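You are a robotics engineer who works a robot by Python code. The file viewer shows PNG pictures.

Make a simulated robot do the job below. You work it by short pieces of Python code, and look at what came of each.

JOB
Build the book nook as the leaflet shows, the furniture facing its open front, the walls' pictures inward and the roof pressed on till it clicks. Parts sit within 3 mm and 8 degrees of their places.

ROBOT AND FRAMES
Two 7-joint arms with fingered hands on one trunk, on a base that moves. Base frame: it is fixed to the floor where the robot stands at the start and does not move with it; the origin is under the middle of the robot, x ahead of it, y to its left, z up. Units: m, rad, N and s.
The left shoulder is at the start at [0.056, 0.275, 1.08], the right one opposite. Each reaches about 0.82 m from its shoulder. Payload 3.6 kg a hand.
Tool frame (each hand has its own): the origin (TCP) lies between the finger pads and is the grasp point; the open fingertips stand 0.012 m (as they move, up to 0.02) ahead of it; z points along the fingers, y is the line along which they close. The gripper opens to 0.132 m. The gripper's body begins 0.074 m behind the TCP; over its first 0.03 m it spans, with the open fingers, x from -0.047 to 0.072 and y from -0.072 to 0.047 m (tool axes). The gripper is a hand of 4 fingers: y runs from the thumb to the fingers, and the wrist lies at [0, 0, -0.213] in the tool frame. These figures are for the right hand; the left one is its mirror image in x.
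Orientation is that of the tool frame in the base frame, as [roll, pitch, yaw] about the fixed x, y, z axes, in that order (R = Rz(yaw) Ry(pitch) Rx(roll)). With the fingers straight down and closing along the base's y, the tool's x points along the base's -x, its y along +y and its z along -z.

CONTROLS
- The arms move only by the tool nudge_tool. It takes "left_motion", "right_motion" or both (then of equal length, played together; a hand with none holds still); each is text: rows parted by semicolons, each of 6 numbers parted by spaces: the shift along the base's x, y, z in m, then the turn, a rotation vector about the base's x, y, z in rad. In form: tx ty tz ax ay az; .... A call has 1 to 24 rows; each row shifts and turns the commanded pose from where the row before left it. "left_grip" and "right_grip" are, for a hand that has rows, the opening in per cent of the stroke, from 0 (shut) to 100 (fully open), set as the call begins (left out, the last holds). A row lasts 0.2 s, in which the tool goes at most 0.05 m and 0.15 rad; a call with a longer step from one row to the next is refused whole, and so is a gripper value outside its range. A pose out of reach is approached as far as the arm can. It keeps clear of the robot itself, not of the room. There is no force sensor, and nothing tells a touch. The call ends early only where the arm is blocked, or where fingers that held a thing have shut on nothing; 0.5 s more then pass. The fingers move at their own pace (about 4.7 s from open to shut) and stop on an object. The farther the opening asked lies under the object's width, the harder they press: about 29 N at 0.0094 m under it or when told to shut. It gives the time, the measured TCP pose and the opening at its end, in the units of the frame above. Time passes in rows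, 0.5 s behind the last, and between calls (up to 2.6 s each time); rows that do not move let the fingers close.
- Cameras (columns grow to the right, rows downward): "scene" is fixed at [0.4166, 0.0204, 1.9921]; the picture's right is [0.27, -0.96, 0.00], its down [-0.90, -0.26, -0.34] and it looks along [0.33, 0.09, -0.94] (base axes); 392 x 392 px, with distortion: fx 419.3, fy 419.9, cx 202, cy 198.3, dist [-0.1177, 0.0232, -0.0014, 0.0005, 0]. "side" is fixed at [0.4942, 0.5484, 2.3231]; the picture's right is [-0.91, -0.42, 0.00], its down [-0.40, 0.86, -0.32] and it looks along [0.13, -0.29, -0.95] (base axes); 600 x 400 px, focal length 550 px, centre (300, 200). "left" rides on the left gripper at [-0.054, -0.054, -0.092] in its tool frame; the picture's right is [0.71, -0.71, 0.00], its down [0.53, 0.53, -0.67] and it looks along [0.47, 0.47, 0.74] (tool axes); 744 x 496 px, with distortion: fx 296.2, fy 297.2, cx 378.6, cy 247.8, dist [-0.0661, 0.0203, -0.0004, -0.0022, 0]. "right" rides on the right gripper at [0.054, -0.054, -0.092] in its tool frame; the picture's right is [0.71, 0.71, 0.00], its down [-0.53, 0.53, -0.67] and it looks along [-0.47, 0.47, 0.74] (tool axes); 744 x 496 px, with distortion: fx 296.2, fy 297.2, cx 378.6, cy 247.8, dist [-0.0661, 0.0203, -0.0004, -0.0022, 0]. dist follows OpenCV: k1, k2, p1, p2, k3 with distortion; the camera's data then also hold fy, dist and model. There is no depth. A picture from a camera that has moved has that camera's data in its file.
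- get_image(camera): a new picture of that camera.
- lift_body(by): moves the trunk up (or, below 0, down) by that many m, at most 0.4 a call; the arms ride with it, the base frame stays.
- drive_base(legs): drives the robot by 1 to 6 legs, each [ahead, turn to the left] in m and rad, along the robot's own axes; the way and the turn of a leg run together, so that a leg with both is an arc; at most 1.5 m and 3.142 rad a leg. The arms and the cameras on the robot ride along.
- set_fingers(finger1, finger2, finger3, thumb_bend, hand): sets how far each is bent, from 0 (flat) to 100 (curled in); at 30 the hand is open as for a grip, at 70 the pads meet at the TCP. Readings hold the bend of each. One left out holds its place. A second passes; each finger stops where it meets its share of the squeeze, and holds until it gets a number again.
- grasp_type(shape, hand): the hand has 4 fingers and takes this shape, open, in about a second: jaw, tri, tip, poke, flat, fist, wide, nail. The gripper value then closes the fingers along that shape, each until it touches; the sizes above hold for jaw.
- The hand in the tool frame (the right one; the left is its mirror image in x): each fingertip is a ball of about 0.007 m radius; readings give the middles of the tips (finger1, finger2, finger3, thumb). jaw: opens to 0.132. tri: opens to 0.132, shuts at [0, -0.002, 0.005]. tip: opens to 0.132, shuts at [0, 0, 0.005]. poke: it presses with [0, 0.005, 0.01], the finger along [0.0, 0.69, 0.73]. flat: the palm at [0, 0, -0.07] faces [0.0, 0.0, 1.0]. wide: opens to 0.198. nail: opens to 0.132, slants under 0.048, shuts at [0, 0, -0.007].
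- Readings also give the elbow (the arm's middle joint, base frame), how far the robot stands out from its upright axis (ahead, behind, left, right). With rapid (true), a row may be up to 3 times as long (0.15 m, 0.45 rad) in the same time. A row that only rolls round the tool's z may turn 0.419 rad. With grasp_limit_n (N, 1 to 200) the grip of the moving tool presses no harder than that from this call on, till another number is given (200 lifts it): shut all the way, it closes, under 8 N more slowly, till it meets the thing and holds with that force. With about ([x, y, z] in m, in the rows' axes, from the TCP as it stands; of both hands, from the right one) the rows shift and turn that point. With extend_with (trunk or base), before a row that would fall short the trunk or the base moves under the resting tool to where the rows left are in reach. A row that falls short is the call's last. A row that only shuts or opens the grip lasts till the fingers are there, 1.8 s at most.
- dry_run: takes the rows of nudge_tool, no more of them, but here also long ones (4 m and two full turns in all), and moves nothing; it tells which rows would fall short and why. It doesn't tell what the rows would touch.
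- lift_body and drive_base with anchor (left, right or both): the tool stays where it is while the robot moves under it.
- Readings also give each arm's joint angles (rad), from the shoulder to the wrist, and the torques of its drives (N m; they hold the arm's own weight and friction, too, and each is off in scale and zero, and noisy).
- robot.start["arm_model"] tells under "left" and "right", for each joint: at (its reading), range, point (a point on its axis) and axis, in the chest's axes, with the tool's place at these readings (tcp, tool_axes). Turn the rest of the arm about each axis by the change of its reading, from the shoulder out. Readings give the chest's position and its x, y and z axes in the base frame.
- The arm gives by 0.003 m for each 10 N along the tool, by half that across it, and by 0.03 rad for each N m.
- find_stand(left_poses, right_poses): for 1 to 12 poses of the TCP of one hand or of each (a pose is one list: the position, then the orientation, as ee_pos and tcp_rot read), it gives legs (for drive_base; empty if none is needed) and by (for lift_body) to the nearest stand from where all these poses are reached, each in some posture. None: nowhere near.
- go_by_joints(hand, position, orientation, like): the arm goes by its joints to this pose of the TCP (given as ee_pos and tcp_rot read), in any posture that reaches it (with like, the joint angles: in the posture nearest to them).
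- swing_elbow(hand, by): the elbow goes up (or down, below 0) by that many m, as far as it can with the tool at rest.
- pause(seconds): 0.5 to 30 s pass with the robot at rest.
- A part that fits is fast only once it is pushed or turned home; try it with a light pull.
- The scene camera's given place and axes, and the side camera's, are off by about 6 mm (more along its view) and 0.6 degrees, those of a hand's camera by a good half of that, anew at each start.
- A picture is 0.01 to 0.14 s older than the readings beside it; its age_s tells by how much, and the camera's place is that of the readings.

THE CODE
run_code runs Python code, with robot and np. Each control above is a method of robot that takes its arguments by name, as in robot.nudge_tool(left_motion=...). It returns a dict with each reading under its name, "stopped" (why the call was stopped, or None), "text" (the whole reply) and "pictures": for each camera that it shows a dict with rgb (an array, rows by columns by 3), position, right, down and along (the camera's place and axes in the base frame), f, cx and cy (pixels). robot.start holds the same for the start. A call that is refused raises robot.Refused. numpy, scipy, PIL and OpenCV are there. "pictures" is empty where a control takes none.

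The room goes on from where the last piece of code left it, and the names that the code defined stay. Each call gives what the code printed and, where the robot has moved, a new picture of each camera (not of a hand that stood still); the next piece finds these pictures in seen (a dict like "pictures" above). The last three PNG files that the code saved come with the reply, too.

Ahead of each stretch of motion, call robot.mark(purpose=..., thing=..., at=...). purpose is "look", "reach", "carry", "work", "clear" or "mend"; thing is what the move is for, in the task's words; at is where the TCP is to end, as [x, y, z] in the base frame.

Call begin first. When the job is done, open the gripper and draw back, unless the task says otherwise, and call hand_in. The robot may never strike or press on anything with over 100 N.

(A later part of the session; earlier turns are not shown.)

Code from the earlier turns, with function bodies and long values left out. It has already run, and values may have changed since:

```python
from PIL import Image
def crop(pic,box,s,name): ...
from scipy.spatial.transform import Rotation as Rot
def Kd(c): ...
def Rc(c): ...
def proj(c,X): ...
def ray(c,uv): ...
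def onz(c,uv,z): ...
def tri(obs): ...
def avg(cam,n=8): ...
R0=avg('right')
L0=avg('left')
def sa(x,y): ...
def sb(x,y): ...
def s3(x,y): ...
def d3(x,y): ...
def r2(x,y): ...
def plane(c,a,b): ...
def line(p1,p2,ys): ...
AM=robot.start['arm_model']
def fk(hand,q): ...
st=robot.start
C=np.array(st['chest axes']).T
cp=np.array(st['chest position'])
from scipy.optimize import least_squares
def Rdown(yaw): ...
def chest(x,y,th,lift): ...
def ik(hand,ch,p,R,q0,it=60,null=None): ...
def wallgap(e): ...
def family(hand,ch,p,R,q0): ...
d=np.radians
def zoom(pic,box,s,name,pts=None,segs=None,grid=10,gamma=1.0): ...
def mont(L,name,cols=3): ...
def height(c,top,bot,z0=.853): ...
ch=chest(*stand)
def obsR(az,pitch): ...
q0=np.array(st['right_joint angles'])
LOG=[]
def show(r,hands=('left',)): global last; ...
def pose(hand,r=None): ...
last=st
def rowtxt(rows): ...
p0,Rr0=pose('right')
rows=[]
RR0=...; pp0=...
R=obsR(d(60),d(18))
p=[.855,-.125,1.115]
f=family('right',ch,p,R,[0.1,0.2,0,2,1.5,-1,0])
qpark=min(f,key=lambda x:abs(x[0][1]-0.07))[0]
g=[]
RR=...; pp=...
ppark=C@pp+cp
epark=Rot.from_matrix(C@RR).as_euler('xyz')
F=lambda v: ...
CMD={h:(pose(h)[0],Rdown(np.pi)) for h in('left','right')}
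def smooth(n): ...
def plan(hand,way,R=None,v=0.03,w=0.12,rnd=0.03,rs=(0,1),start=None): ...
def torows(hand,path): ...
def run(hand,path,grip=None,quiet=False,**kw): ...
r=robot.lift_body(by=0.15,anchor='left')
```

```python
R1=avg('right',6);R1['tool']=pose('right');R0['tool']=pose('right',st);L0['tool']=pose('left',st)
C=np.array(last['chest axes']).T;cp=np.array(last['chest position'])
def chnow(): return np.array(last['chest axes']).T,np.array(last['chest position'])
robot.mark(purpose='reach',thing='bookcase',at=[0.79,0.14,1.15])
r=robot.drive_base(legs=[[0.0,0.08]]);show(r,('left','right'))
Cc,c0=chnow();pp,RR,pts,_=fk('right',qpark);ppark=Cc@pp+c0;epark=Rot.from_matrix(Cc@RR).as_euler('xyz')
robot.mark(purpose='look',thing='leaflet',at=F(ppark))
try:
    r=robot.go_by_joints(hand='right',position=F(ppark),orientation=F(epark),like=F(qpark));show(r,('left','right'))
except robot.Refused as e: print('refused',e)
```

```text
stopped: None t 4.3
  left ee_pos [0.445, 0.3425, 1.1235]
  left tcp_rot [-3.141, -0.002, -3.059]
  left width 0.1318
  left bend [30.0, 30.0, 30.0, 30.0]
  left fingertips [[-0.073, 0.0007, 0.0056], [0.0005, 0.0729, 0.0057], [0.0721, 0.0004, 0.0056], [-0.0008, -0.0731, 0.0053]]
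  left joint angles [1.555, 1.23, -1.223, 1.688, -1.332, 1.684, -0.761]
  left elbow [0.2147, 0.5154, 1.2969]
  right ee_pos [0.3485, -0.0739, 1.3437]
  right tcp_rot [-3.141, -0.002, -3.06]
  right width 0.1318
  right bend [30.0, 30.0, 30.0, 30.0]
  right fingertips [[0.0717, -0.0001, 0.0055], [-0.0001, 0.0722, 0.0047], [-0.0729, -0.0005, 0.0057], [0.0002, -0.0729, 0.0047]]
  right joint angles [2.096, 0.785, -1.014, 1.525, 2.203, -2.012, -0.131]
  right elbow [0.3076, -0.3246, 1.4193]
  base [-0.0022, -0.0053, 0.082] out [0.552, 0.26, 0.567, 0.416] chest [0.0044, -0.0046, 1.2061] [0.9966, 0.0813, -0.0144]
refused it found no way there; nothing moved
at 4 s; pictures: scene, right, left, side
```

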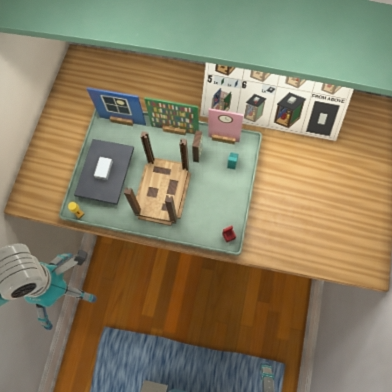

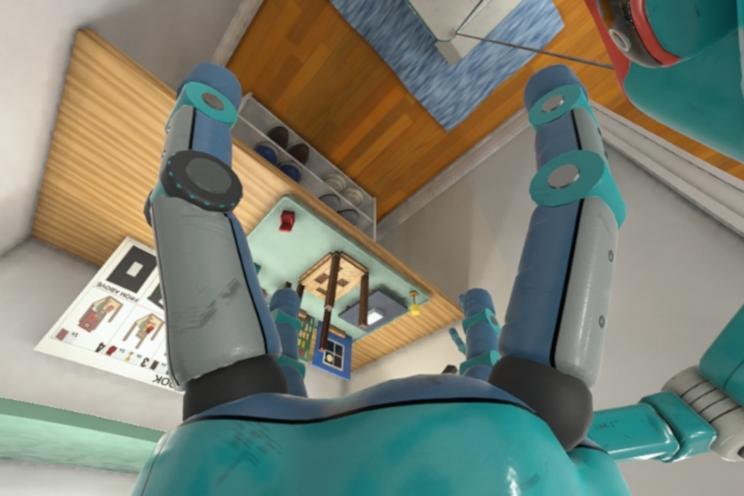

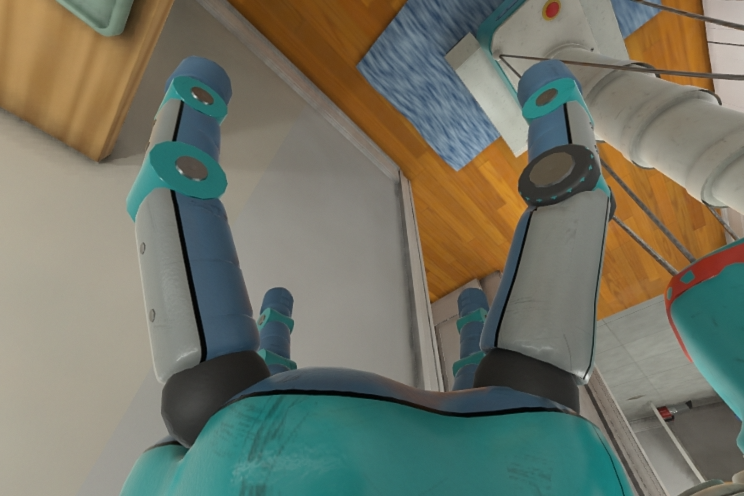

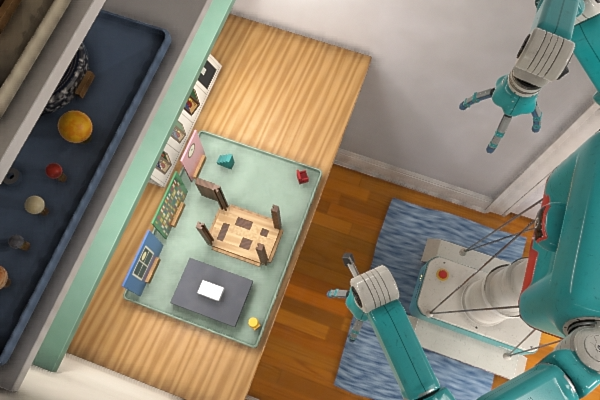

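```python
R2=avg('right',4);R2['tool']=pose('right')
C0=np.array(st['chest axes']).T;cp0=np.array(st['chest position'])
q=np.array(st['left_joint angles']);pp,RR,_,_=fk('left',q);pw,Rw=C0@pp+cp0,C0@RR
for s in np.linspace(0,1,20):
    Cs=Rot.from_rotvec(Rot.from_matrix(C@C0.T).as_rotvec()*s).as_matrix()@C0
    q,pts=ik('left',(Cs,cp0+(cp-cp0)*s),pw,Rw,q)
print(q,pts[3]);print(LOG[0]['left_joint angles'])
def sim(hand,path,q=None,ch=None,every=2,pr=True):
    q=np.array(last[hand+'_joint angles']) if q is None else q;ch=ch or chnow();out=[]
    for i,(p,R) in enumerate(path):
        q2,pts=ik(hand,ch,p,R,q)
        if q2 is None: 
            if pr: print(i,'fail',p)
            return None
        q=q2;out.append((q,pts))
        if pr and (i%every==0 or i==len(path)-1): print(i,p.round(3),q.round(2),'el',pts[3].round(3),'gap %.3f'%wallgap(pts[3]),'wr',pts[5].round(3))
    return out
CMD={h:pose(h) for h in('left','right')}
Rp=Rot.from_euler('xyz',epark).as_matrix();print(ppark)
sim('right',plan('right',[ppark],Rp))
q0=np.array(last['right_joint angles']);path=[]
for s in np.linspace(0,1,20)[1:]:
    pp,RR,pts,_=fk('right',q0+(qpark-q0)*s);path.append((Cc@pp+c0,Cc@RR))
print();sim('right',path);
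```

```text
[ 1.5587  1.2299 -1.2274  1.6818 -1.3313  1.6818 -0.766 ] [0.2521 0.4971 1.2997]
[1.555, 1.23, -1.223, 1.688, -1.332, 1.682, -0.761]
[ 0.3911 -0.1537  1.1363]
0 [ 0.349 -0.075  1.34 ] [ 2.07  0.8  -1.01  1.53  2.22 -1.99 -0.11] el [ 0.314 -0.331  1.415] gap 0.051 wr [ 0.356 -0.08   1.553]
2 [ 0.352 -0.081  1.326] [ 1.98  0.86 -1.    1.55  2.31 -1.91 -0.02] el [ 0.322 -0.355  1.394] gap 0.026 wr [ 0.387 -0.11   1.534]
4 [ 0.356 -0.087  1.309] [ 1.87  0.93 -0.99  1.59  2.39 -1.8   0.07] el [ 0.325 -0.385  1.368] gap -0.004 wr [ 0.416 -0.146  1.505]
6 [ 0.359 -0.093  1.293] [ 1.75  1.02 -0.97  1.64  2.48 -1.67  0.14] el [ 0.324 -0.416  1.34 ] gap -0.035 wr [ 0.438 -0.183  1.469]
8 [ 0.362 -0.1    1.277] [ 1.62  1.1  -0.95  1.7   2.56 -1.53  0.18] el [ 0.315 -0.447  1.312] gap -0.065 wr [ 0.453 -0.22   1.427]
10 [ 0.366 -0.106  1.26 ] [ 1.47  1.18 -0.93  1.78  2.65 -1.37  0.21] el [ 0.301 -0.477  1.285] gap -0.094 wr [ 0.459 -0.254  1.381]
12 [ 0.369 -0.112  1.244] [ 1.32  1.26 -0.91  1.86  2.75 -1.22  0.21] el [ 0.281 -0.503  1.26 ] gap -0.119 wr [ 0.457 -0.285  1.332]
14 [ 0.372 -0.119  1.228] [ 1.15  1.33 -0.88  1.94  2.86 -1.06  0.17] el [ 0.258 -0.526  1.237] gap -0.140 wr [ 0.447 -0.311  1.282]
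16 [ 0.376 -0.125  1.211] [ 0.85  1.3  -0.66  2.01  2.86 -0.93  0.25] el [ 0.236 -0.541  1.187] gap -0.153 wr [ 0.429 -0.33   1.232]
18 [ 0.379 -0.131  1.195] [ 0.59  1.25 -0.49  2.09  2.86 -0.79  0.3 ] el [ 0.207 -0.549  1.141] gap -0.159 wr [ 0.405 -0.342  1.186]
20 [ 0.382 -0.137  1.179] [ 0.37  1.17 -0.38  2.16  2.86 -0.64  0.34] el [ 0.175 -0.551  1.099] gap -0.159 wr [ 0.376 -0.347  1.144]
22 [ 0.386 -0.144  1.162] [ 0.19  1.08 -0.31  2.23  2.86 -0.49  0.37] el [ 0.141 -0.546  1.06 ] gap -0.151 wr [ 0.344 -0.345  1.107]
24 [ 0.389 -0.15   1.146] [ 0.05  0.97 -0.27  2.3   2.86 -0.33  0.39] el [ 0.106 -0.533  1.026] gap -0.136 wr [ 0.312 -0.336  1.078]
26 [ 0.391 -0.154  1.136] [-0.02  0.9  -0.27  2.34  2.86 -0.23  0.39] el [ 0.086 -0.522  1.006] gap -0.123 wr [ 0.292 -0.328  1.064]

0 [ 0.35  -0.058  1.315] [ 2.03  0.77 -1.02  1.57  2.21 -1.92 -0.08] el [ 0.324 -0.327  1.401] gap 0.054 wr [ 0.363 -0.069  1.527]
2 [ 0.345 -0.029  1.261] [ 1.89  0.76 -1.03  1.66  2.23 -1.72  0.01] el [ 0.344 -0.334  1.363] gap 0.046 wr [ 0.386 -0.067  1.466]
4 [ 0.331 -0.004  1.222] [ 1.74  0.77 -1.02  1.75  2.26 -1.51  0.11] el [ 0.357 -0.348  1.321] gap 0.031 wr [ 0.401 -0.076  1.41 ]
6 [0.317 0.014 1.199] [ 1.58  0.79 -1.    1.84  2.31 -1.3   0.2 ] el [ 0.361 -0.368  1.278] gap 0.010 wr [ 0.41  -0.094  1.357]
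8 [0.308 0.023 1.19 ] [ 1.41  0.84 -0.96  1.93  2.37 -1.08  0.27] el [ 0.356 -0.396  1.234] gap -0.017 wr [ 0.414 -0.122  1.306]
10 [0.312 0.02  1.19 ] [ 1.22  0.89 -0.91  2.02  2.45 -0.86  0.33] el [ 0.339 -0.428  1.188] gap -0.049 wr [ 0.412 -0.157  1.255]
12 [0.328 0.002 1.191] [ 0.99  0.95 -0.83  2.1   2.57 -0.66  0.35] el [ 0.306 -0.464  1.141] gap -0.081 wr [ 0.402 -0.197  1.203]
14 [ 0.352 -0.033  1.185] [ 0.7   0.99 -0.69  2.19  2.71 -0.48  0.34] el [ 0.255 -0.496  1.093] gap -0.110 wr [ 0.38  -0.242  1.152]
16 [ 0.377 -0.086  1.167] [ 0.36  0.99 -0.5   2.26  2.85 -0.34  0.31] el [ 0.182 -0.519  1.046] gap -0.128 wr [ 0.343 -0.286  1.104]
18 [ 0.391 -0.154  1.136] [-0.02  0.9  -0.27  2.34  2.86 -0.23  0.39] el [ 0.086 -0.522  1.006] gap -0.123 wr [ 0.292 -0.328  1.064]
at 4 s; pictures: none, as the robot has not moved
```

```python
import time
_A={h:(np.array(AM[h]['point']),np.array(AM[h]['axis'])/np.linalg.norm(AM[h]['axis'],axis=1)[:,None],np.array(AM[h]['at']),np.array(AM[h]['tcp']),np.array(AM[h]['tool_axes']).T) for h in AM}
_K={h:[np.array([[0,-a[2],a[1]],[a[2],0,-a[0]],[-a[1],a[0],0]]) for a in _A[h][1]] for h in AM}
_K2={h:[k@k for k in _K[h]] for h in AM};I3=np.eye(3)
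def fk(hand,q):
    Pn,Ax,at,tcp,ta=_A[hand];R=I3;t=np.zeros(3);pts=np.empty((7,3));axs=np.empty((7,3));dq=np.asarray(q)-at;s=np.sin(dq);c=1-np.cos(dq)
    for i in range(7):
        pts[i]=R@Pn[i]+t;axs[i]=R@Ax[i]
        R=R@(I3+s[i]*_K[hand][i]+c[i]*_K2[hand][i]);t=pts[i]-R@Pn[i]
    return R@tcp+t,R@ta,pts,axs
def nullv(hand,q):
    pp,RR,P_,axs=fk(hand,q);J=np.vstack([np.cross(axs,pp-P_).T,axs.T]);return np.linalg.svd(J)[2][-1],pp,RR,P_
Cc,c0=chnow();shift=0.465*np.array([np.cos(.075),np.sin(.075),0])
N=10
def res(x,full=False):
    Q=np.vstack([q0,x.reshape(N,7)]);out=[]
    for i in range(N):
        dq=Q[i+1]-Q[i];n,pp,RR,P_=nullv('right',(Q[i]+Q[i+1])/2)
        if n[2]<0:n=-n
        W=P_@Cc.T+c0;T_=Cc@pp+c0
        out+=[60*n@dq,300*max(0,0.05-wallgap(W[3])),300*max(0,0.04-wallgap(W[5])),100*max(0,0.30-pp[0]),100*max(0,T_[1]-0.1),100*max(0,T_[0]-0.72),100*max(0,1.0-T_[2])]+list(dq)
        rg=np.array(AM['right']['range']);out+=list(50*np.maximum(0,np.maximum(rg[:,0]+.1-Q[i+1],Q[i+1]-rg[:,1]+.1)))+[30*max(0,.5-Q[i+1][3])]
    pp,RR,P_,_=fk('right',Q[-1]);T_=Cc@pp+c0+shift;Rw=Cc@RR;W=P_@Cc.T+c0+shift
    cam=T_+Rw@[.054,-.054,-.092];look=Rw@np.array([-.40,.40,.825]);want=np.array([0.88,0.25,1.05])-cam;want/=np.linalg.norm(want)
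    out+=list(10*(look-want))+[200*max(0,T_[1]+0.13),100*max(0,T_[2]-1.2),100*max(0,W[5][2]-1.2),300*max(0,0.05-wallgap(W[3])),300*max(0,0.04-wallgap(W[5])),100*max(0,T_[0]-1.0),100*max(0,1.02-T_[2])]
    if full: return Q,T_,Rw,W,cam,look
    return np.array(out)
t0=time.time()
sol=least_squares(res,np.linspace(q0,qpark,N+1)[1:].ravel(),max_nfev=60);print(time.time()-t0,sol.cost)
Q,T_,Rw,W,cam,look=res(sol.x,True)
for q in Q:
    pp,RR,P_,_=fk('right',q);W_=P_@Cc.T+c0;print(q.round(2),(Cc@pp+c0).round(2),W_[3].round(2),round(wallgap(W_[3]),3),W_[5].round(2))
print(T_,Rw,W[[3,5]],cam,look)
```

```text
3.5906877517700195 1.2701404552110724
[ 2.1   0.78 -1.01  1.52  2.2  -2.01 -0.13] [ 0.35 -0.07  1.35] [ 0.31 -0.33  1.42] 0.056 [ 0.35 -0.07  1.56]
[ 1.95  0.6  -1.22  1.91  1.82 -1.91 -0.28] [ 0.36 -0.05  1.18] [ 0.35 -0.28  1.37] 0.1 [0.3  0.01 1.38]
[ 2.01  0.43 -1.17  2.1   1.51 -1.69 -0.15] [0.3  0.05 1.17] [ 0.34 -0.22  1.37] 0.158 [0.19 0.03 1.35]
[ 1.98  0.53 -0.92  2.12  1.39 -1.51  0.15] [0.29 0.1  1.27] [ 0.34 -0.26  1.38] 0.123 [ 0.19 -0.01  1.42]
[ 1.81  0.63 -0.69  2.08  1.4  -1.32  0.4 ] [0.31 0.09 1.35] [ 0.36 -0.31  1.34] 0.073 [ 0.24 -0.07  1.46]
[ 1.59  0.58 -0.48  2.06  1.46 -1.06  0.61] [0.3 0.1 1.4] [ 0.37 -0.31  1.27] 0.063 [ 0.28 -0.11  1.46]
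[ 1.3   0.51 -0.3   2.07  1.57 -0.84  0.79] [0.32 0.06 1.42] [ 0.37 -0.32  1.18] 0.052 [ 0.34 -0.15  1.41]
[ 0.97  0.4  -0.19  2.09  1.74 -0.67  0.93] [0.36 0.01 1.4 ] [ 0.34 -0.33  1.07] 0.052 [ 0.38 -0.18  1.32]
[ 0.56  0.29 -0.1   2.1   1.95 -0.61  1.03] [ 0.42 -0.06  1.31] [ 0.25 -0.34  0.97] 0.05 [ 0.4  -0.23  1.19]
[ 0.1   0.21 -0.06  2.1   2.18 -0.7   1.08] [ 0.42 -0.12  1.17] [ 0.11 -0.34  0.91] 0.055 [ 0.36 -0.27  1.04]
[-0.36  0.23 -0.07  2.07  2.38 -0.93  1.13] [ 0.34 -0.16  1.03] [-0.04 -0.36  0.92] 0.05 [ 0.24 -0.32  0.92]
[ 0.8021 -0.1299  1.0282] [[ 0.8101  0.3866  0.4408]
 [-0.5728  0.3615  0.7357]
 [ 0.1251 -0.8485  0.5142]] [[ 0.4212 -0.3237  0.9151]
 [ 0.7083 -0.2866  0.9188]] [ 0.7844 -0.2481  1.0335] [0.1943 0.9807 0.0347]
at 4 s; pictures: none, as the robot has not moved
```

```python
rng=np.random.default_rng(0);best=[]
pr0,Rr0=pose('right');t0=time.time()
def fsim(hand,path,q,ch):
    out=[]
    for p,R in path:
        q,pts=ik(hand,ch,p,R,q,12)
        if q is None: return None
        out.append((q,pts))
        if wallgap(pts[3])<0.03 or wallgap(pts[5])<0.02: return None
    return out
n=0
while time.time()-t0<50:
    Tf=np.array([rng.uniform(.72,1.05),rng.uniform(-.28,-.13),rng.uniform(1.0,1.3)])
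    rv=rng.normal(size=3)*.7;R=Rot.from_rotvec(rv).as_matrix()@Rr0
    wr=Tf-0.213*R[:,2]
    if wr[1]>-0.11 or wallgap(wr)<.03 or (wr[0]>0.87 and wr[2]>1.22) or (Tf[0]>.85 and Tf[2]>1.18): continue
    cam=Tf+R@[.054,-.054,-.092];look=R@np.array([-.38,.38,.843]);want=np.array([0.84,0.25,1.02])-cam;want/=np.linalg.norm(want)
    ang=np.degrees(np.arccos(look@want))
    if ang>16: continue
    n+=1
    path=[(pr0+(Tf-shift-pr0)*s,Rot.from_rotvec(rv*s).as_matrix()@Rr0) for s in np.linspace(0,1,13)[1:]]
    o=fsim('right',path,q0,chnow())
    if o: best.append((np.linalg.norm(rv),Tf,rv,min(wallgap(x[1][3]) for x in o),o[-1][0],o[-1][1][3]+shift,wr,cam,ang))
print(n,len(best))
for b in sorted(best,key=lambda b:b[0])[:12]: print(*[np.round(x,2) for x in b])
```

```text
12800 0
at 4 s; pictures: none, as the robot has not moved
```

```python
CMD={h:(pose(h)[0],Rdown(np.pi+.082)) for h in('left','right')}
path=plan('right',[[0.36,-0.035,1.24]],v=0.04)
o=sim('right',path,every=1)
if o and min(wallgap(x[1][3]) for x in o)>0.045:
    robot.mark(purpose='look',thing='leaflet',at=F(ppark))
    run('right',path)
    try:
        r=robot.go_by_joints(hand='right',position=F(ppark),orientation=F(epark),like=F(qpark));show(r,('left','right'))
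    except robot.Refused as e: print('refused',e)
```

```text
0 [ 0.35  -0.067  1.326] [ 2.07  0.78 -1.03  1.57  2.18 -1.97 -0.12] el [ 0.318 -0.325  1.412] gap 0.056 wr [ 0.35  -0.067  1.539]
1 [ 0.354 -0.054  1.292] [ 2.02  0.76 -1.05  1.63  2.14 -1.9  -0.09] el [ 0.328 -0.322  1.397] gap 0.059 wr [ 0.354 -0.054  1.505]
2 [ 0.358 -0.041  1.257] [ 1.97  0.73 -1.08  1.68  2.09 -1.83 -0.07] el [ 0.337 -0.317  1.382] gap 0.063 wr [ 0.358 -0.042  1.47 ]
3 [ 0.36  -0.035  1.24 ] [ 1.94  0.71 -1.1   1.7   2.06 -1.8  -0.06] el [ 0.342 -0.313  1.375] gap 0.067 wr [ 0.36  -0.035  1.453]
stopped: None t 6.0
  right ee_pos [0.3579, -0.0345, 1.2411]
  right tcp_rot [-3.141, -0.002, -3.06]
  right width 0.1318
  right bend [30.0, 30.0, 30.0, 30.0]
  right fingertips [[0.0717, -0.0001, 0.0055], [-0.0001, 0.0722, 0.0047], [-0.0729, -0.0005, 0.0057], [0.0002, -0.0729, 0.0047]]
  right joint angles [2.039, 0.752, -1.222, 1.707, 2.138, -1.717, -0.103]
  right elbow [0.329, -0.3187, 1.3992]
  base [-0.0022, -0.0053, 0.082] out [0.552, 0.26, 0.567, 0.395] chest [0.0041, -0.0044, 1.2058] [0.9966, 0.0814, -0.0141]
  err mm [-2.1  0.5  1.1] deg [-0.04  0.11 -0.02]
refused it found no way there; nothing moved
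at 6 s; pictures: scene, right, side
```

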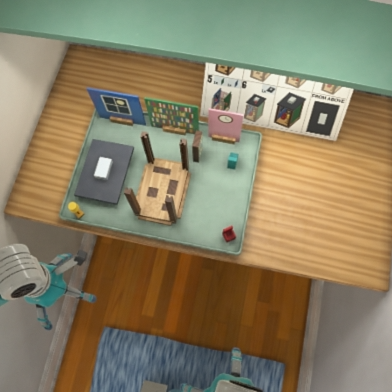

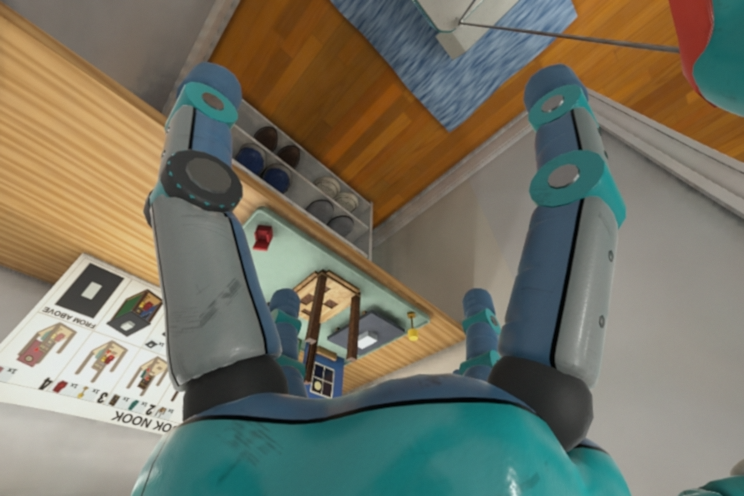

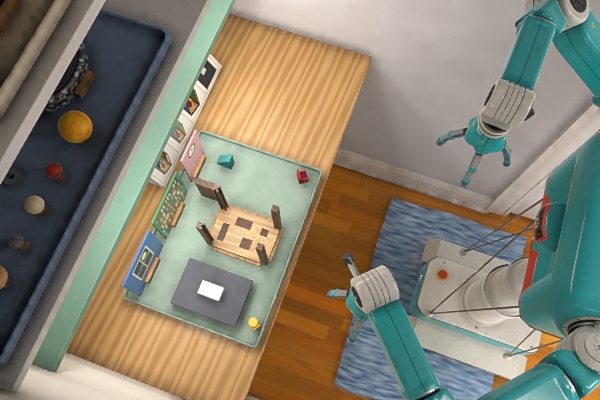

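```python
R3=avg('right',8);R3['tool']=pose('right')
c=zoom(R3,(0,240,200,440),5,None,grid=0);Image.fromarray(c[::-1,::-1]).save('a.png')
q0=np.array(last['right_joint angles']);Cc,c0=chnow()
def lingap(q):
    g=1;xm=1
    for s in np.linspace(0,1,9):
        pp,RR,pts,_=fk('right',q0+(q-q0)*s);W=pts@Cc.T+c0;g=min(g,wallgap(W[3]),wallgap(W[5])+.015);xm=min(xm,pp[0])
    return g,xm
print('park',lingap(qpark))
cands=[];t0=time.time()
while time.time()-t0<25:
    q=rng.uniform([-.3,-.2,-.5,1.2,.5,-1.8,-.5],[1.2,.4,.8,2.3,2.7,-.3,2.2])
    pp,RR,pts,_=fk('right',q);Tf=Cc@pp+c0+shift;R=Cc@RR;W=pts@Cc.T+c0+shift
    if Tf[1]>-.12 or Tf[2]<1.0 or Tf[2]>1.18 or Tf[0]>1.02 or W[5][2]>1.22 or W[5][2]<.98 or wallgap(W[5])<.04 or wallgap(W[3])<.06: continue
    if W[3][0]>.58 and W[3][2]<.95: continue
    cam=Tf+R@[.054,-.054,-.092];look=R@np.array([-.38,.38,.843]);want=np.array([0.86,0.25,1.04])-cam;want/=np.linalg.norm(want)
    ang=np.degrees(np.arccos(look@want))
    if ang>12: continue
    g,xm=lingap(q)
    if g>.05: cands.append((g,xm,q,Tf,cam,ang))
print(len(cands))
for b in sorted(cands,key=lambda b:-b[0])[:15]: print(*[np.round(x,3) for x in b])
```

```text
park (np.float64(0.06169477709470683), np.float64(0.2708009367510211))
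1
0.061 0.256 [-0.124 -0.188  0.357  2.294  1.638 -1.372  2.088] [ 0.829 -0.123  1.077] [ 0.83  -0.24   1.103] 1.675
at 6 s; pictures: a.png
```

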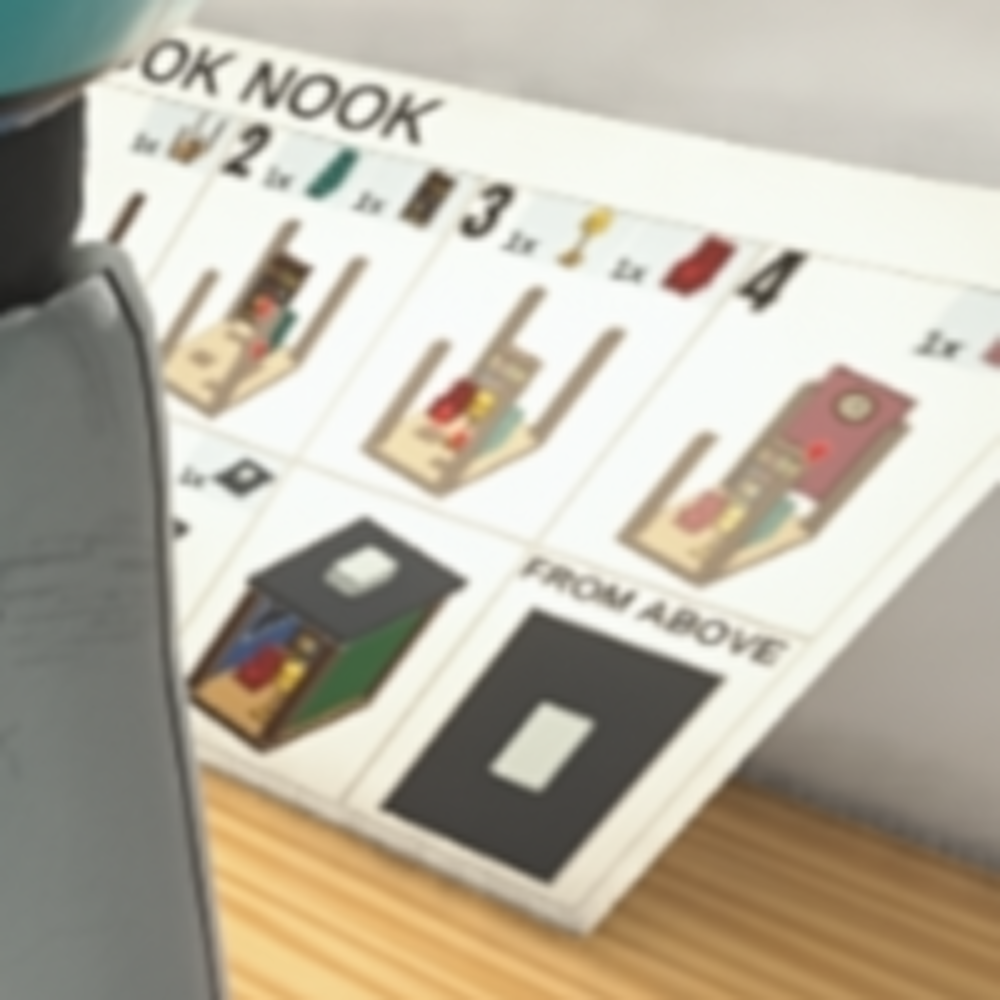

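```python
cands=[];t0=time.time();lk=np.array([-.38,.38,.843]);lk/=np.linalg.norm(lk)
while time.time()-t0<25 and len(cands)<150:
    Tf=np.array([rng.uniform(.80,1.0),rng.uniform(-.18,-.12),rng.uniform(1.02,1.17)])
    want=np.array([0.86,0.25,1.04])-(Tf+[0,-.11,0]);want/=np.linalg.norm(want)
    R=(Rot.from_rotvec(want*rng.uniform(-np.pi,np.pi))*Rot.align_vectors([want],[lk])[0]).as_matrix()
    q,W=ik('right',(Cc,c0+shift),Tf,R,qpark+rng.normal(size=7)*.3)
    if q is None or W[5][2]>1.22 or W[5][2]<.98 or wallgap(W[5])<.035 or wallgap(W[3])<.05 or q[3]>2.3 or abs(q[5])>1.8 or abs(q[4])>2.6 or abs(q[6])>2.6 or q[1]<-.2: continue
    if W[3][0]>.58 and W[3][2]<.95: continue
    g,xm=lingap(q)
    if g>.05: cands.append((g,xm,q,Tf,W[3],np.abs(q-q0).sum()))
print(len(cands))
cands.sort(key=lambda b:b[5])
for b in cands[:25]: print(*[np.round(x,2) for x in b])
```

```text
code6:19: RuntimeWarning: divide by zero encountered in scalar divide
  dq*=min(1,.5/np.abs(dq).max()); q=np.clip(q+dq,rg[:,0],rg[:,1])
5
0.05 0.29 [-0.08  0.04  0.23  2.07  1.93 -1.21  1.81] [ 0.85 -0.13  1.07] [ 0.51 -0.27  0.89] 7.27
0.05 0.26 [-0.26  0.04  0.16  2.21  1.92 -1.11  1.78] [ 0.82 -0.12  1.06] [ 0.45 -0.27  0.9 ] 7.61
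0.05 0.27 [-0.25  0.07  0.17  2.2   1.88 -1.07  2.  ] [ 0.83 -0.13  1.05] [ 0.45 -0.28  0.9 ] 7.87
0.05 0.29 [-0.04  0.03  0.25  2.18  1.62 -1.19  2.47] [ 0.87 -0.12  1.06] [ 0.52 -0.27  0.89] 8.37
0.05 0.29 [-0.18  0.03  0.24  2.23  1.65 -1.13  2.48] [ 0.85 -0.14  1.04] [ 0.48 -0.27  0.9 ] 8.56
at 6 s; pictures: none, as the robot has not moved
```

```python
ok=False
for b in cands:
    q=b[2];pp,RR,pts,_=fk('right',q);ppark=Cc@pp+c0;epark=Rot.from_matrix(Cc@RR).as_euler('xyz')
    robot.mark(purpose='look',thing='leaflet',at=F(ppark))
    try:
        r=robot.go_by_joints(hand='right',position=F(ppark),orientation=F(epark),like=F(q));show(r,('left','right'));ok=True;break
    except robot.Refused as e: print('refused',e)
```

```text
refused it found no way there; nothing moved
refused it found no way there; nothing moved
refused it found no way there; nothing moved
refused it found no way there; nothing moved
refused it found no way there; nothing moved
at 6 s; pictures: scene, side
```

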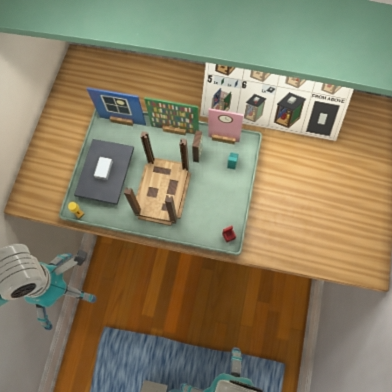

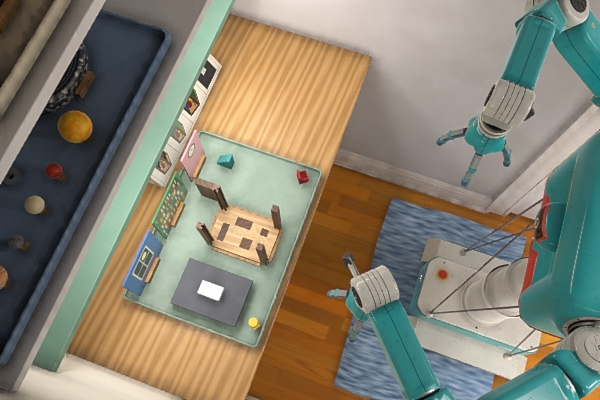

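```python
pr0,Rr0=pose('right');chn=chnow()
def lnpath(hand,q,pA,RA,pB,RB,n=6):
    rv=Rot.from_matrix(RB@RA.T).as_rotvec();out=[];Cc,c0=chn
    for s in np.linspace(0,1,n+1)[1:]:
        pt=Cc.T@(pA+(pB-pA)*s-c0);Rt=Cc.T@Rot.from_rotvec(rv*s).as_matrix()@RA
        for k in range(3):
            pp,RR,pts,axs=fk(hand,q);e=np.r_[pt-pp,0.3*Rot.from_matrix(Rt@RR.T).as_rotvec()]
            J=np.vstack([np.cross(axs,pp-pts).T,0.3*axs.T]);q=q+J.T@np.linalg.solve(J@J.T+1e-5*np.eye(6),e)
        out.append(q)
    return out
def swing(hand,q,a,n=6):
    out=[];prev=None;p,R,_,_=fk(hand,q)
    for i in range(n):
        nv=nullv(hand,q)[0];nv=nv*np.sign(nv[2]) if prev is None else nv*np.sign(nv@prev);prev=nv;q=q+nv*a/n
        for k in range(2):
            pp,RR,pts,axs=fk(hand,q);e=np.r_[p-pp,0.3*Rot.from_matrix(R@RR.T).as_rotvec()]
            J=np.vstack([np.cross(axs,pp-pts).T,0.3*axs.T]);q=q+J.T@np.linalg.solve(J@J.T+1e-5*np.eye(6),e)
        out.append(q)
    return out
rg=np.array(AM['right']['range'])
def res2(x,full=False):
    pA=x[:3];RA=Rot.from_rotvec(x[3:6]).as_matrix()@Rr0;pB=x[6:9];RB=Rot.from_rotvec(x[9:12]).as_matrix()@RA
    Q=lnpath('right',q0,pr0,Rr0,pA,RA);Q+=swing('right',Q[-1],x[12]);Q+=lnpath('right',Q[-1],pA,RA,pB,RB)
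    out=list(4*(pA-pr0))+list(8*(pB-pA))+list(.7*x[3:6])+list(1.4*x[9:12])
    for q in Q:
        pp,RR,P_,_=fk('right',q);W=P_@Cc.T+c0
        out+=[300*max(0,0.06-wallgap(W[3])),300*max(0,0.04-wallgap(W[5])),100*max(0,0.30-pp[0])]+list(50*np.maximum(0,np.maximum(rg[:,0]+.3-q,q-rg[:,1]+.25)))
    T_=pB+shift;W=W+shift;cam=T_+RB@[.054,-.054,-.092];look=RB@lk;want=np.array([0.86,0.25,1.04])-cam;want/=np.linalg.norm(want)
    out+=list(20*(look-want))+[300*max(0,T_[1]+0.125),100*max(0,T_[2]-1.18),100*max(0,W[5][2]-1.2),100*max(0,T_[0]-1.0),100*max(0,1.02-T_[2]),100*max(0,.99-W[5][2])]
    if full: return Q,pA,RA,pB,RB,cam
    return np.array(out)
pp,RR,_,_=fk('right',cands[0][2]);pB=Cc@pp+c0;rv=Rot.from_matrix(Cc@RR@Rr0.T).as_rotvec()
sols=[]
for fr in(.5,.9):
    sol=least_squares(res2,np.r_[.45,.1,1.2,rv*fr,pB,rv*(1-fr),1.5],max_nfev=50);sols.append(sol);print(sol.cost,sol.x.round(2))
sol=min(sols,key=lambda s:s.cost)
Q,pA,RA,pB,RB,cam=res2(sol.x,True)
for q in Q:
    pp,RR,P_,_=fk('right',q);W_=P_@Cc.T+c0;print(q.round(2),(Cc@pp+c0).round(2),W_[3].round(2),round(wallgap(W_[3]),3),W_[5].round(2))
print(RB,cam,pB+shift)
```

```text
67.14992825507267 [ 0.74  0.03  0.98 -0.05 -1.7   0.33  0.6  -0.14  1.06 -0.56 -1.25  0.8
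  0.91]
53.31828598913409 [ 0.69  0.06  1.09 -0.15 -2.38  1.26  0.59 -0.14  1.08 -0.06 -0.45  0.32
  0.93]
[ 2.04  0.73 -1.29  1.85  1.73 -1.59 -0.22] [ 0.41 -0.02  1.22] [ 0.33 -0.31  1.4 ] 0.069 [ 0.33 -0.02  1.41]
[ 2.    0.73 -1.43  2.01  1.23 -1.44 -0.23] [ 0.47 -0.    1.19] [ 0.34 -0.31  1.38] 0.067 [ 0.32 -0.03  1.34]
[ 1.91  0.71 -1.63  2.08  0.6  -1.32 -0.19] [0.52 0.01 1.17] [ 0.35 -0.32  1.35] 0.063 [ 0.33 -0.04  1.25]
[ 1.74  0.66 -1.82  1.93 -0.1  -1.19 -0.12] [0.58 0.03 1.14] [ 0.37 -0.32  1.29] 0.058 [ 0.39 -0.07  1.15]
[ 1.54  0.56 -1.89  1.49 -0.83 -1.03  0.12] [0.63 0.04 1.12] [ 0.38 -0.31  1.22] 0.068 [ 0.48 -0.09  1.06]
[ 1.32  0.12 -1.94  0.33 -1.61 -1.14  0.86] [0.68 0.06 1.09] [ 0.35 -0.2   1.11] 0.177 [ 0.59 -0.1   0.99]
[ 1.3   0.13 -1.83  0.33 -1.72 -1.12  0.87] [0.68 0.06 1.09] [ 0.35 -0.2   1.11] 0.175 [ 0.59 -0.1   0.99]
[ 1.28  0.13 -1.73  0.33 -1.83 -1.1   0.87] [0.68 0.06 1.09] [ 0.35 -0.21  1.11] 0.174 [ 0.59 -0.1   0.99]
[ 1.27  0.13 -1.62  0.33 -1.94 -1.09  0.88] [0.68 0.06 1.09] [ 0.35 -0.21  1.1 ] 0.173 [ 0.59 -0.1   0.99]
[ 1.25  0.13 -1.52  0.33 -2.05 -1.07  0.88] [0.68 0.06 1.09] [ 0.35 -0.21  1.1 ] 0.173 [ 0.59 -0.1   0.99]
[ 1.23  0.13 -1.41  0.33 -2.16 -1.05  0.9 ] [0.68 0.06 1.09] [ 0.35 -0.21  1.1 ] 0.172 [ 0.59 -0.1   0.99]
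[ 1.22  0.13 -1.31  0.33 -2.27 -1.04  0.91] [0.68 0.06 1.09] [ 0.34 -0.21  1.1 ] 0.172 [ 0.59 -0.1   0.99]
[ 1.18  0.24 -1.34  0.43 -2.31 -1.12  0.9 ] [0.67 0.02 1.09] [ 0.35 -0.24  1.09] 0.136 [ 0.6  -0.14  0.98]
[ 1.15  0.34 -1.36  0.52 -2.35 -1.22  0.89] [ 0.65 -0.01  1.09] [ 0.35 -0.28  1.09] 0.103 [ 0.6  -0.18  0.97]
[ 1.13  0.41 -1.39  0.54 -2.39 -1.34  0.89] [ 0.64 -0.04  1.08] [ 0.35 -0.3   1.09] 0.08 [ 0.6  -0.22  0.97]
[ 1.11  0.46 -1.41  0.52 -2.43 -1.47  0.9 ] [ 0.62 -0.08  1.08] [ 0.35 -0.32  1.09] 0.063 [ 0.6  -0.26  0.97]
[ 1.1   0.49 -1.42  0.47 -2.47 -1.61  0.91] [ 0.61 -0.11  1.08] [ 0.35 -0.33  1.09] 0.053 [ 0.6  -0.29  0.96]
[ 1.1   0.48 -1.44  0.33 -2.51 -1.79  0.94] [ 0.59 -0.14  1.08] [ 0.35 -0.32  1.09] 0.055 [ 0.61 -0.33  0.96]
[[ 0.9827  0.1708 -0.0716]
 [-0.0298  0.5275  0.849 ]
 [ 0.1828 -0.8322  0.5235]] [ 1.1063 -0.2183  1.0824] [ 1.0558 -0.1101  1.0758]
at 6 s; pictures: none, as the robot has not moved
```

```python
sols=[];t0=time.time()
for k in range(14):
    qe=[qpark,cands[0][2],cands[3][2]][k%3];s_=rng.uniform(.4,.85)
    pa,Ra,_,_=fk('right',q0+(qe-q0)*s_+rng.normal(size=7)*.1);pb,Rb,_,_=fk('right',qe)
    x0=np.r_[Cc@pa+c0,Rot.from_matrix(Cc@Ra@Rr0.T).as_rotvec(),Cc@pb+c0,Rot.from_matrix(Cc@Rb@(Cc@Ra).T).as_rotvec(),rng.uniform(1,2)]
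    sol=least_squares(res2,x0,max_nfev=50);sols.append(sol);print(round(sol.cost,2),sol.x.round(2))
    if time.time()-t0>60: break
sol=min(sols,key=lambda s:s.cost)
Q,pA,RA,pB,RB,cam=res2(sol.x,True)
for q in Q:
    pp,RR,P_,_=fk('right',q);W_=P_@Cc.T+c0;print(q.round(2),(Cc@pp+c0).round(2),W_[3].round(2),round(wallgap(W_[3]),3),W_[5].round(2))
print(RB,cam,pB+shift)
```

```text
29.23 [ 0.28  0.34  1.17  0.64  1.36 -1.3   0.33 -0.16  1.03  0.85  1.55 -0.73
  0.6 ]
5.24 [ 0.44  0.07  1.09  0.54  1.12 -0.85  0.33 -0.16  1.08  0.55  1.2  -0.75
  1.47]
7.04 [ 0.48  0.03  0.93  0.26  1.23 -1.33  0.39 -0.16  1.04  0.49  1.52 -0.96
  1.53]
231.16 [ 0.28  0.28  1.15  1.1   1.54 -0.59  0.45 -0.15  1.    1.36  2.71 -0.81
 -0.01]
4.94 [ 0.38  0.08  1.06  0.43  1.19 -0.84  0.32 -0.16  1.08  0.55  0.98 -0.85
  1.53]
5.32 [ 0.39  0.08  1.07  0.48  1.18 -0.8   0.34 -0.16  1.08  0.44  1.27 -0.82
  1.5 ]
6.15 [ 0.4   0.17  1.08  0.9   1.39 -1.01  0.32 -0.16  1.08  0.38  0.82 -0.36
  1.54]
4.95 [ 0.37  0.08  1.06  0.43  1.2  -0.81  0.32 -0.16  1.08  0.52  1.   -0.85
  1.52]
54.38 [ 0.5   0.22  1.06  0.84  1.19 -0.92  0.57 -0.15  1.    0.29 -1.26  0.52
  0.06]
6.61 [ 0.38  0.11  1.11  0.61  0.38 -1.34  0.31 -0.16  1.08  1.39  1.01 -0.36
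  1.9 ]
[ 1.94  0.71 -1.24  1.62  2.22 -1.64 -0.03] [ 0.36 -0.02  1.21] [ 0.34 -0.31  1.37] 0.067 [ 0.4  -0.03  1.42]
[ 1.83  0.67 -1.26  1.55  2.3  -1.56  0.03] [0.36 0.   1.18] [ 0.36 -0.31  1.33] 0.067 [ 0.44 -0.04  1.38]
[ 1.71  0.64 -1.26  1.5   2.38 -1.47  0.07] [0.37 0.02 1.15] [ 0.37 -0.31  1.3 ] 0.065 [ 0.47 -0.04  1.32]
[ 1.58  0.61 -1.26  1.45  2.46 -1.37  0.11] [0.37 0.04 1.12] [ 0.38 -0.31  1.25] 0.062 [ 0.5  -0.05  1.26]
[ 1.44  0.57 -1.26  1.4   2.54 -1.27  0.13] [0.38 0.06 1.09] [ 0.38 -0.32  1.21] 0.06 [ 0.51 -0.06  1.2 ]
[ 1.3   0.53 -1.24  1.36  2.61 -1.17  0.13] [0.38 0.08 1.06] [ 0.37 -0.32  1.16] 0.06 [ 0.51 -0.07  1.13]
[ 1.21  0.49 -1.1   1.36  2.46 -1.22  0.22] [0.38 0.08 1.06] [ 0.36 -0.32  1.13] 0.063 [ 0.51 -0.07  1.13]
[ 1.13  0.44 -0.95  1.35  2.32 -1.3   0.31] [0.38 0.08 1.06] [ 0.36 -0.31  1.11] 0.069 [ 0.51 -0.07  1.13]
[ 1.06  0.37 -0.81  1.35  2.17 -1.39  0.38] [0.38 0.08 1.06] [ 0.35 -0.3   1.08] 0.081 [ 0.51 -0.07  1.13]
[ 0.99  0.29 -0.66  1.35  2.03 -1.48  0.43] [0.38 0.08 1.06] [ 0.34 -0.28  1.06] 0.096 [ 0.51 -0.07  1.13]
[ 0.93  0.2  -0.52  1.34  1.89 -1.59  0.48] [0.38 0.08 1.06] [ 0.32 -0.27  1.04] 0.116 [ 0.51 -0.07  1.13]
[ 0.89  0.1  -0.38  1.34  1.76 -1.71  0.51] [0.38 0.08 1.06] [ 0.31 -0.24  1.03] 0.139 [ 0.51 -0.07  1.13]
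[ 0.68  0.15 -0.29  1.55  1.82 -1.64  0.65] [0.37 0.04 1.06] [ 0.27 -0.28  0.98] 0.106 [ 0.49 -0.13  1.1 ]
[ 0.48  0.18 -0.21  1.72  1.88 -1.56  0.76] [0.36 0.   1.07] [ 0.22 -0.31  0.95] 0.082 [ 0.46 -0.19  1.07]
[ 0.29  0.2  -0.12  1.87  1.94 -1.47  0.86] [ 0.35 -0.04  1.07] [ 0.17 -0.33  0.92] 0.067 [ 0.42 -0.24  1.04]
[ 0.1   0.19 -0.03  2.    2.   -1.39  0.94] [ 0.34 -0.08  1.07] [ 0.11 -0.34  0.9 ] 0.06 [ 0.37 -0.28  1.02]
[-0.08  0.17  0.06  2.11  2.06 -1.3   1.03] [ 0.33 -0.12  1.08] [ 0.05 -0.34  0.9 ] 0.061 [ 0.32 -0.32  1.  ]
[-0.25  0.14  0.14  2.21  2.11 -1.2   1.12] [ 0.32 -0.16  1.08] [-0.01 -0.34  0.9 ] 0.069 [ 0.27 -0.35  0.99]
[[ 0.6442  0.7328  0.2192]
 [-0.4579  0.1399  0.8779]
 [ 0.6127 -0.6659  0.4257]] [ 0.754  -0.2371  1.1095] [ 0.7789 -0.1241  1.0796]
at 6 s; pictures: none, as the robot has not moved
```

```python
path=plan('right',[pA],RA,v=0.04,w=0.13)
o=sim('right',path,every=4)
if o and min(wallgap(x[1][3]) for x in o)>0.045:
    robot.mark(purpose='look',thing='leaflet and book nook',at=F(pB))
    run('right',path)
    r=robot.swing_elbow(hand='right',by=float(1.02-last['right_elbow'][2]));show(r,('right',))
    o=sim('right',plan('right',[pB],RB,v=0.04,w=0.13),every=2)
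```

```text
0 [ 0.361 -0.031  1.234] [ 2.02  0.74 -1.23  1.69  2.15 -1.7  -0.09] el [ 0.331 -0.316  1.392] gap 0.064 wr [ 0.369 -0.034  1.447]
4 [0.366 0.004 1.179] [ 1.82  0.67 -1.26  1.55  2.3  -1.56  0.02] el [ 0.359 -0.311  1.332] gap 0.067 wr [ 0.445 -0.038  1.373]
8 [0.372 0.041 1.121] [ 1.58  0.61 -1.26  1.45  2.45 -1.37  0.1 ] el [ 0.376 -0.315  1.253] gap 0.062 wr [ 0.498 -0.053  1.265]
12 [0.378 0.076 1.066] [ 1.33  0.54 -1.24  1.37  2.6  -1.19  0.13] el [ 0.372 -0.318  1.168] gap 0.060 wr [ 0.515 -0.067  1.146]
13 [0.379 0.08  1.061] [ 1.3   0.53 -1.24  1.36  2.61 -1.17  0.13] el [ 0.37  -0.318  1.159] gap 0.060 wr [ 0.514 -0.068  1.133]
stopped: None t 9.2
  right ee_pos [0.3773, 0.0802, 1.062]
  right tcp_rot [-2.972, -1.221, 2.138]
  right width 0.1318
  right bend [30.0, 30.0, 30.0, 30.0]
  right fingertips [[0.0717, -0.0001, 0.0055], [-0.0001, 0.0722, 0.0047], [-0.0729, -0.0005, 0.0057], [0.0002, -0.0729, 0.0047]]
  right joint angles [1.236, 0.508, -1.127, 1.375, 2.498, -1.203, 0.211]
  right elbow [0.3681, -0.3164, 1.137]
  base [-0.0022, -0.0053, 0.082] out [0.565, 0.258, 0.567, 0.411] chest [0.0042, -0.0044, 1.2057] [0.9966, 0.0815, -0.0143]
  err mm [-1.6  0.6  1.4] deg [-0.   -0.03  0.36]
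stopped: None t 10.7
  right ee_pos [0.3772, 0.0803, 1.0622]
  right tcp_rot [-2.976, -1.221, 2.137]
  right width 0.1318
  right bend [30.0, 30.0, 30.0, 30.0]
  right fingertips [[0.0717, -0.0001, 0.0055], [-0.0001, 0.0722, 0.0047], [-0.0729, -0.0005, 0.0057], [0.0002, -0.0729, 0.0047]]
  right joint angles [0.881, 0.098, -0.37, 1.358, 1.747, -1.716, 0.522]
  right elbow [0.307, -0.2421, 1.0264]
  base [-0.0022, -0.0053, 0.082] out [0.567, 0.258, 0.568, 0.345] chest [0.0045, -0.0041, 1.206] [0.9966, 0.0815, -0.0138]
0 [0.377 0.071 1.061] [ 0.84  0.11 -0.35  1.39  1.76 -1.7   0.54] el [ 0.302 -0.25   1.015] gap 0.133 wr [ 0.51  -0.082  1.126]
2 [0.367 0.034 1.064] [ 0.64  0.15 -0.27  1.58  1.82 -1.64  0.67] el [ 0.263 -0.281  0.974] gap 0.104 wr [ 0.485 -0.141  1.095]
4 [ 0.355 -0.008  1.068] [ 0.44  0.18 -0.18  1.76  1.89 -1.55  0.79] el [ 0.211 -0.308  0.938] gap 0.081 wr [ 0.449 -0.199  1.062]
6 [ 0.344 -0.05   1.071] [ 0.24  0.18 -0.08  1.91  1.95 -1.47  0.89] el [ 0.152 -0.325  0.914] gap 0.069 wr [ 0.405 -0.251  1.034]
8 [ 0.333 -0.092  1.074] [ 0.04  0.17  0.01  2.04  2.01 -1.38  0.98] el [ 0.09  -0.334  0.901] gap 0.065 wr [ 0.355 -0.294  1.01 ]
10 [ 0.322 -0.134  1.078] [-0.14  0.14  0.1   2.15  2.06 -1.28  1.07] el [ 0.028 -0.334  0.898] gap 0.070 wr [ 0.301 -0.329  0.995]
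12 [ 0.315 -0.159  1.08 ] [-0.25  0.12  0.15  2.21  2.09 -1.23  1.13] el [-0.007 -0.33   0.902] gap 0.076 wr [ 0.269 -0.346  0.989]
at 11 s; pictures: scene, right, side
```

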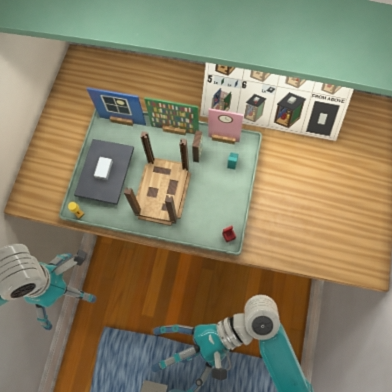

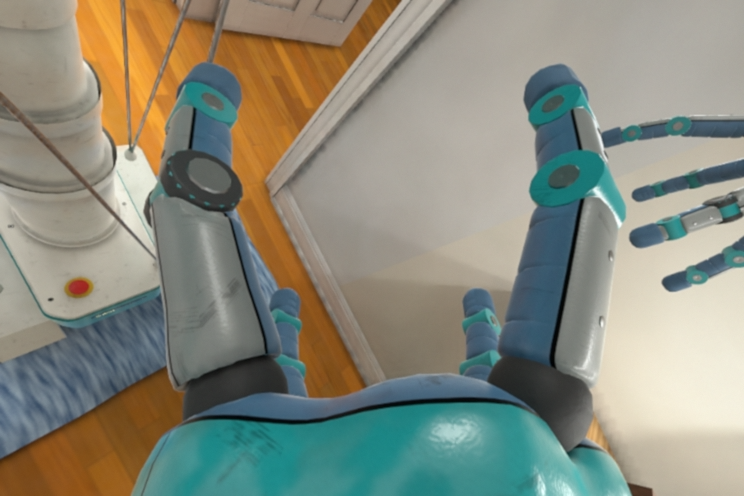

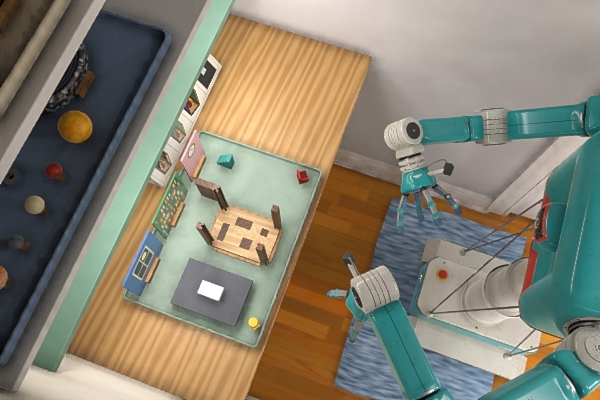

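```python
R4=avg('right',4);R4['tool']=pose('right')
CAM={'left':(np.array([-.054,-.054,-.092]),None),'right':(np.array([.054,-.054,-.092]),None)}
for h,c in(('left',L0),('right',R0)):
    p,R=c['tool'];CAM[h]=(R.T@(c['position']-p),Rc(c)@R);print(h,CAM[h])
def vcam(hand,p,R,base):
    c=dict(base);t,M=CAM[hand];c['position']=p+R@t;c['right'],c['down'],c['along']=M@R.T;return c
posts=np.array([[.8776,.3117],[.8842,.2078],[.721,.2995],[.7292,.196]])
segs=[(np.r_[p,.86],np.r_[p,1.034]) for p in posts]+[([.95,0.05,1.305],[.92,.4,1.305]),([.88,.21,1.19],[.88,.31,1.19])]+[(np.r_[posts[a],.86],np.r_[posts[b],.86]) for a,b in((0,1),(1,3),(3,2),(2,0))]
pB2=np.array([.80,-.125,1.09])-shift
ims=[]
for RBx in(RB,obsR(d(77),d(24))):
    ims.append(zoom(vcam('right',pB2+shift,RBx,R4),(0,0,744,496),1,None,segs=segs,grid=0))
    o=sim('right',plan('right',[pB2],RBx,v=0.04,w=0.13),every=4)
mont(ims,'a.png',2)
sim('left',plan('left',[np.array([.80,.13,1.13])-shift],Rdown(d(184.3))),every=3);
zoom(R4,(590,100,744,300),5,'b.png');
```

```text
left (array([-0.0537, -0.0532, -0.09  ]), array([[ 0.7072, -0.707 ,  0.0008],
       [ 0.5259,  0.5253, -0.6689],
       [ 0.4725,  0.4735,  0.7433]]))
right (array([ 0.0552, -0.054 , -0.0906]), array([[ 0.7072,  0.707 , -0.    ],
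       [-0.5249,  0.5251, -0.6698],
       [-0.4735,  0.4738,  0.7425]]))
0 [0.377 0.071 1.062] [ 0.84  0.11 -0.35  1.39  1.76 -1.7   0.54] el [ 0.302 -0.249  1.015] gap 0.133 wr [ 0.511 -0.082  1.126]
4 [ 0.363 -0.009  1.071] [ 0.46  0.18 -0.17  1.73  1.89 -1.56  0.78] el [ 0.218 -0.307  0.942] gap 0.082 wr [ 0.457 -0.2    1.066]
8 [ 0.348 -0.093  1.082] [ 0.09  0.17  0.02  2.    2.01 -1.37  1.  ] el [ 0.107 -0.333  0.903] gap 0.064 wr [ 0.37  -0.295  1.018]
12 [ 0.336 -0.16   1.09 ] [-0.17  0.13  0.17  2.18  2.08 -1.2   1.17] el [ 0.018 -0.333  0.899] gap 0.071 wr [ 0.29  -0.347  0.999]
0 [0.377 0.071 1.062] [ 0.84  0.11 -0.35  1.39  1.76 -1.7   0.54] el [ 0.302 -0.249  1.015] gap 0.133 wr [ 0.51  -0.082  1.126]
4 [ 0.363 -0.009  1.071] [ 0.47  0.18 -0.17  1.74  1.89 -1.56  0.78] el [ 0.219 -0.308  0.943] gap 0.081 wr [ 0.456 -0.2    1.069]
8 [ 0.348 -0.093  1.082] [ 0.1   0.18  0.03  2.01  2.   -1.38  0.99] el [ 0.11  -0.336  0.904] gap 0.061 wr [ 0.371 -0.296  1.022]
12 [ 0.336 -0.16   1.09 ] [-0.16  0.15  0.17  2.18  2.07 -1.22  1.15] el [ 0.023 -0.337  0.899] gap 0.067 wr [ 0.292 -0.349  1.003]
0 [0.44  0.332 1.124] [ 1.56  1.22 -1.22  1.71 -1.33  1.68 -0.72] el [0.215 0.51  1.299] gap 0.076 wr [0.44  0.332 1.337]
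3 [0.408 0.258 1.126] [ 1.61  1.13 -1.21  1.87 -1.29  1.66 -0.46] el [0.236 0.489 1.305] gap 0.098 wr [0.408 0.258 1.339]
6 [0.373 0.179 1.128] [ 1.69  0.97 -1.21  1.97 -1.26  1.63 -0.2 ] el [0.268 0.448 1.314] gap 0.142 wr [0.373 0.179 1.341]
9 [0.341 0.106 1.13 ] [ 1.77  0.78 -1.21  1.98 -1.24  1.6   0.01] el [0.295 0.391 1.325] gap 0.201 wr [0.341 0.106 1.343]
10 [0.336 0.095 1.13 ] [ 1.78  0.75 -1.22  1.98 -1.23  1.59  0.04] el [0.299 0.382 1.326] gap 0.210 wr [0.336 0.095 1.343]
at 11 s; pictures: a.png, b.png
```

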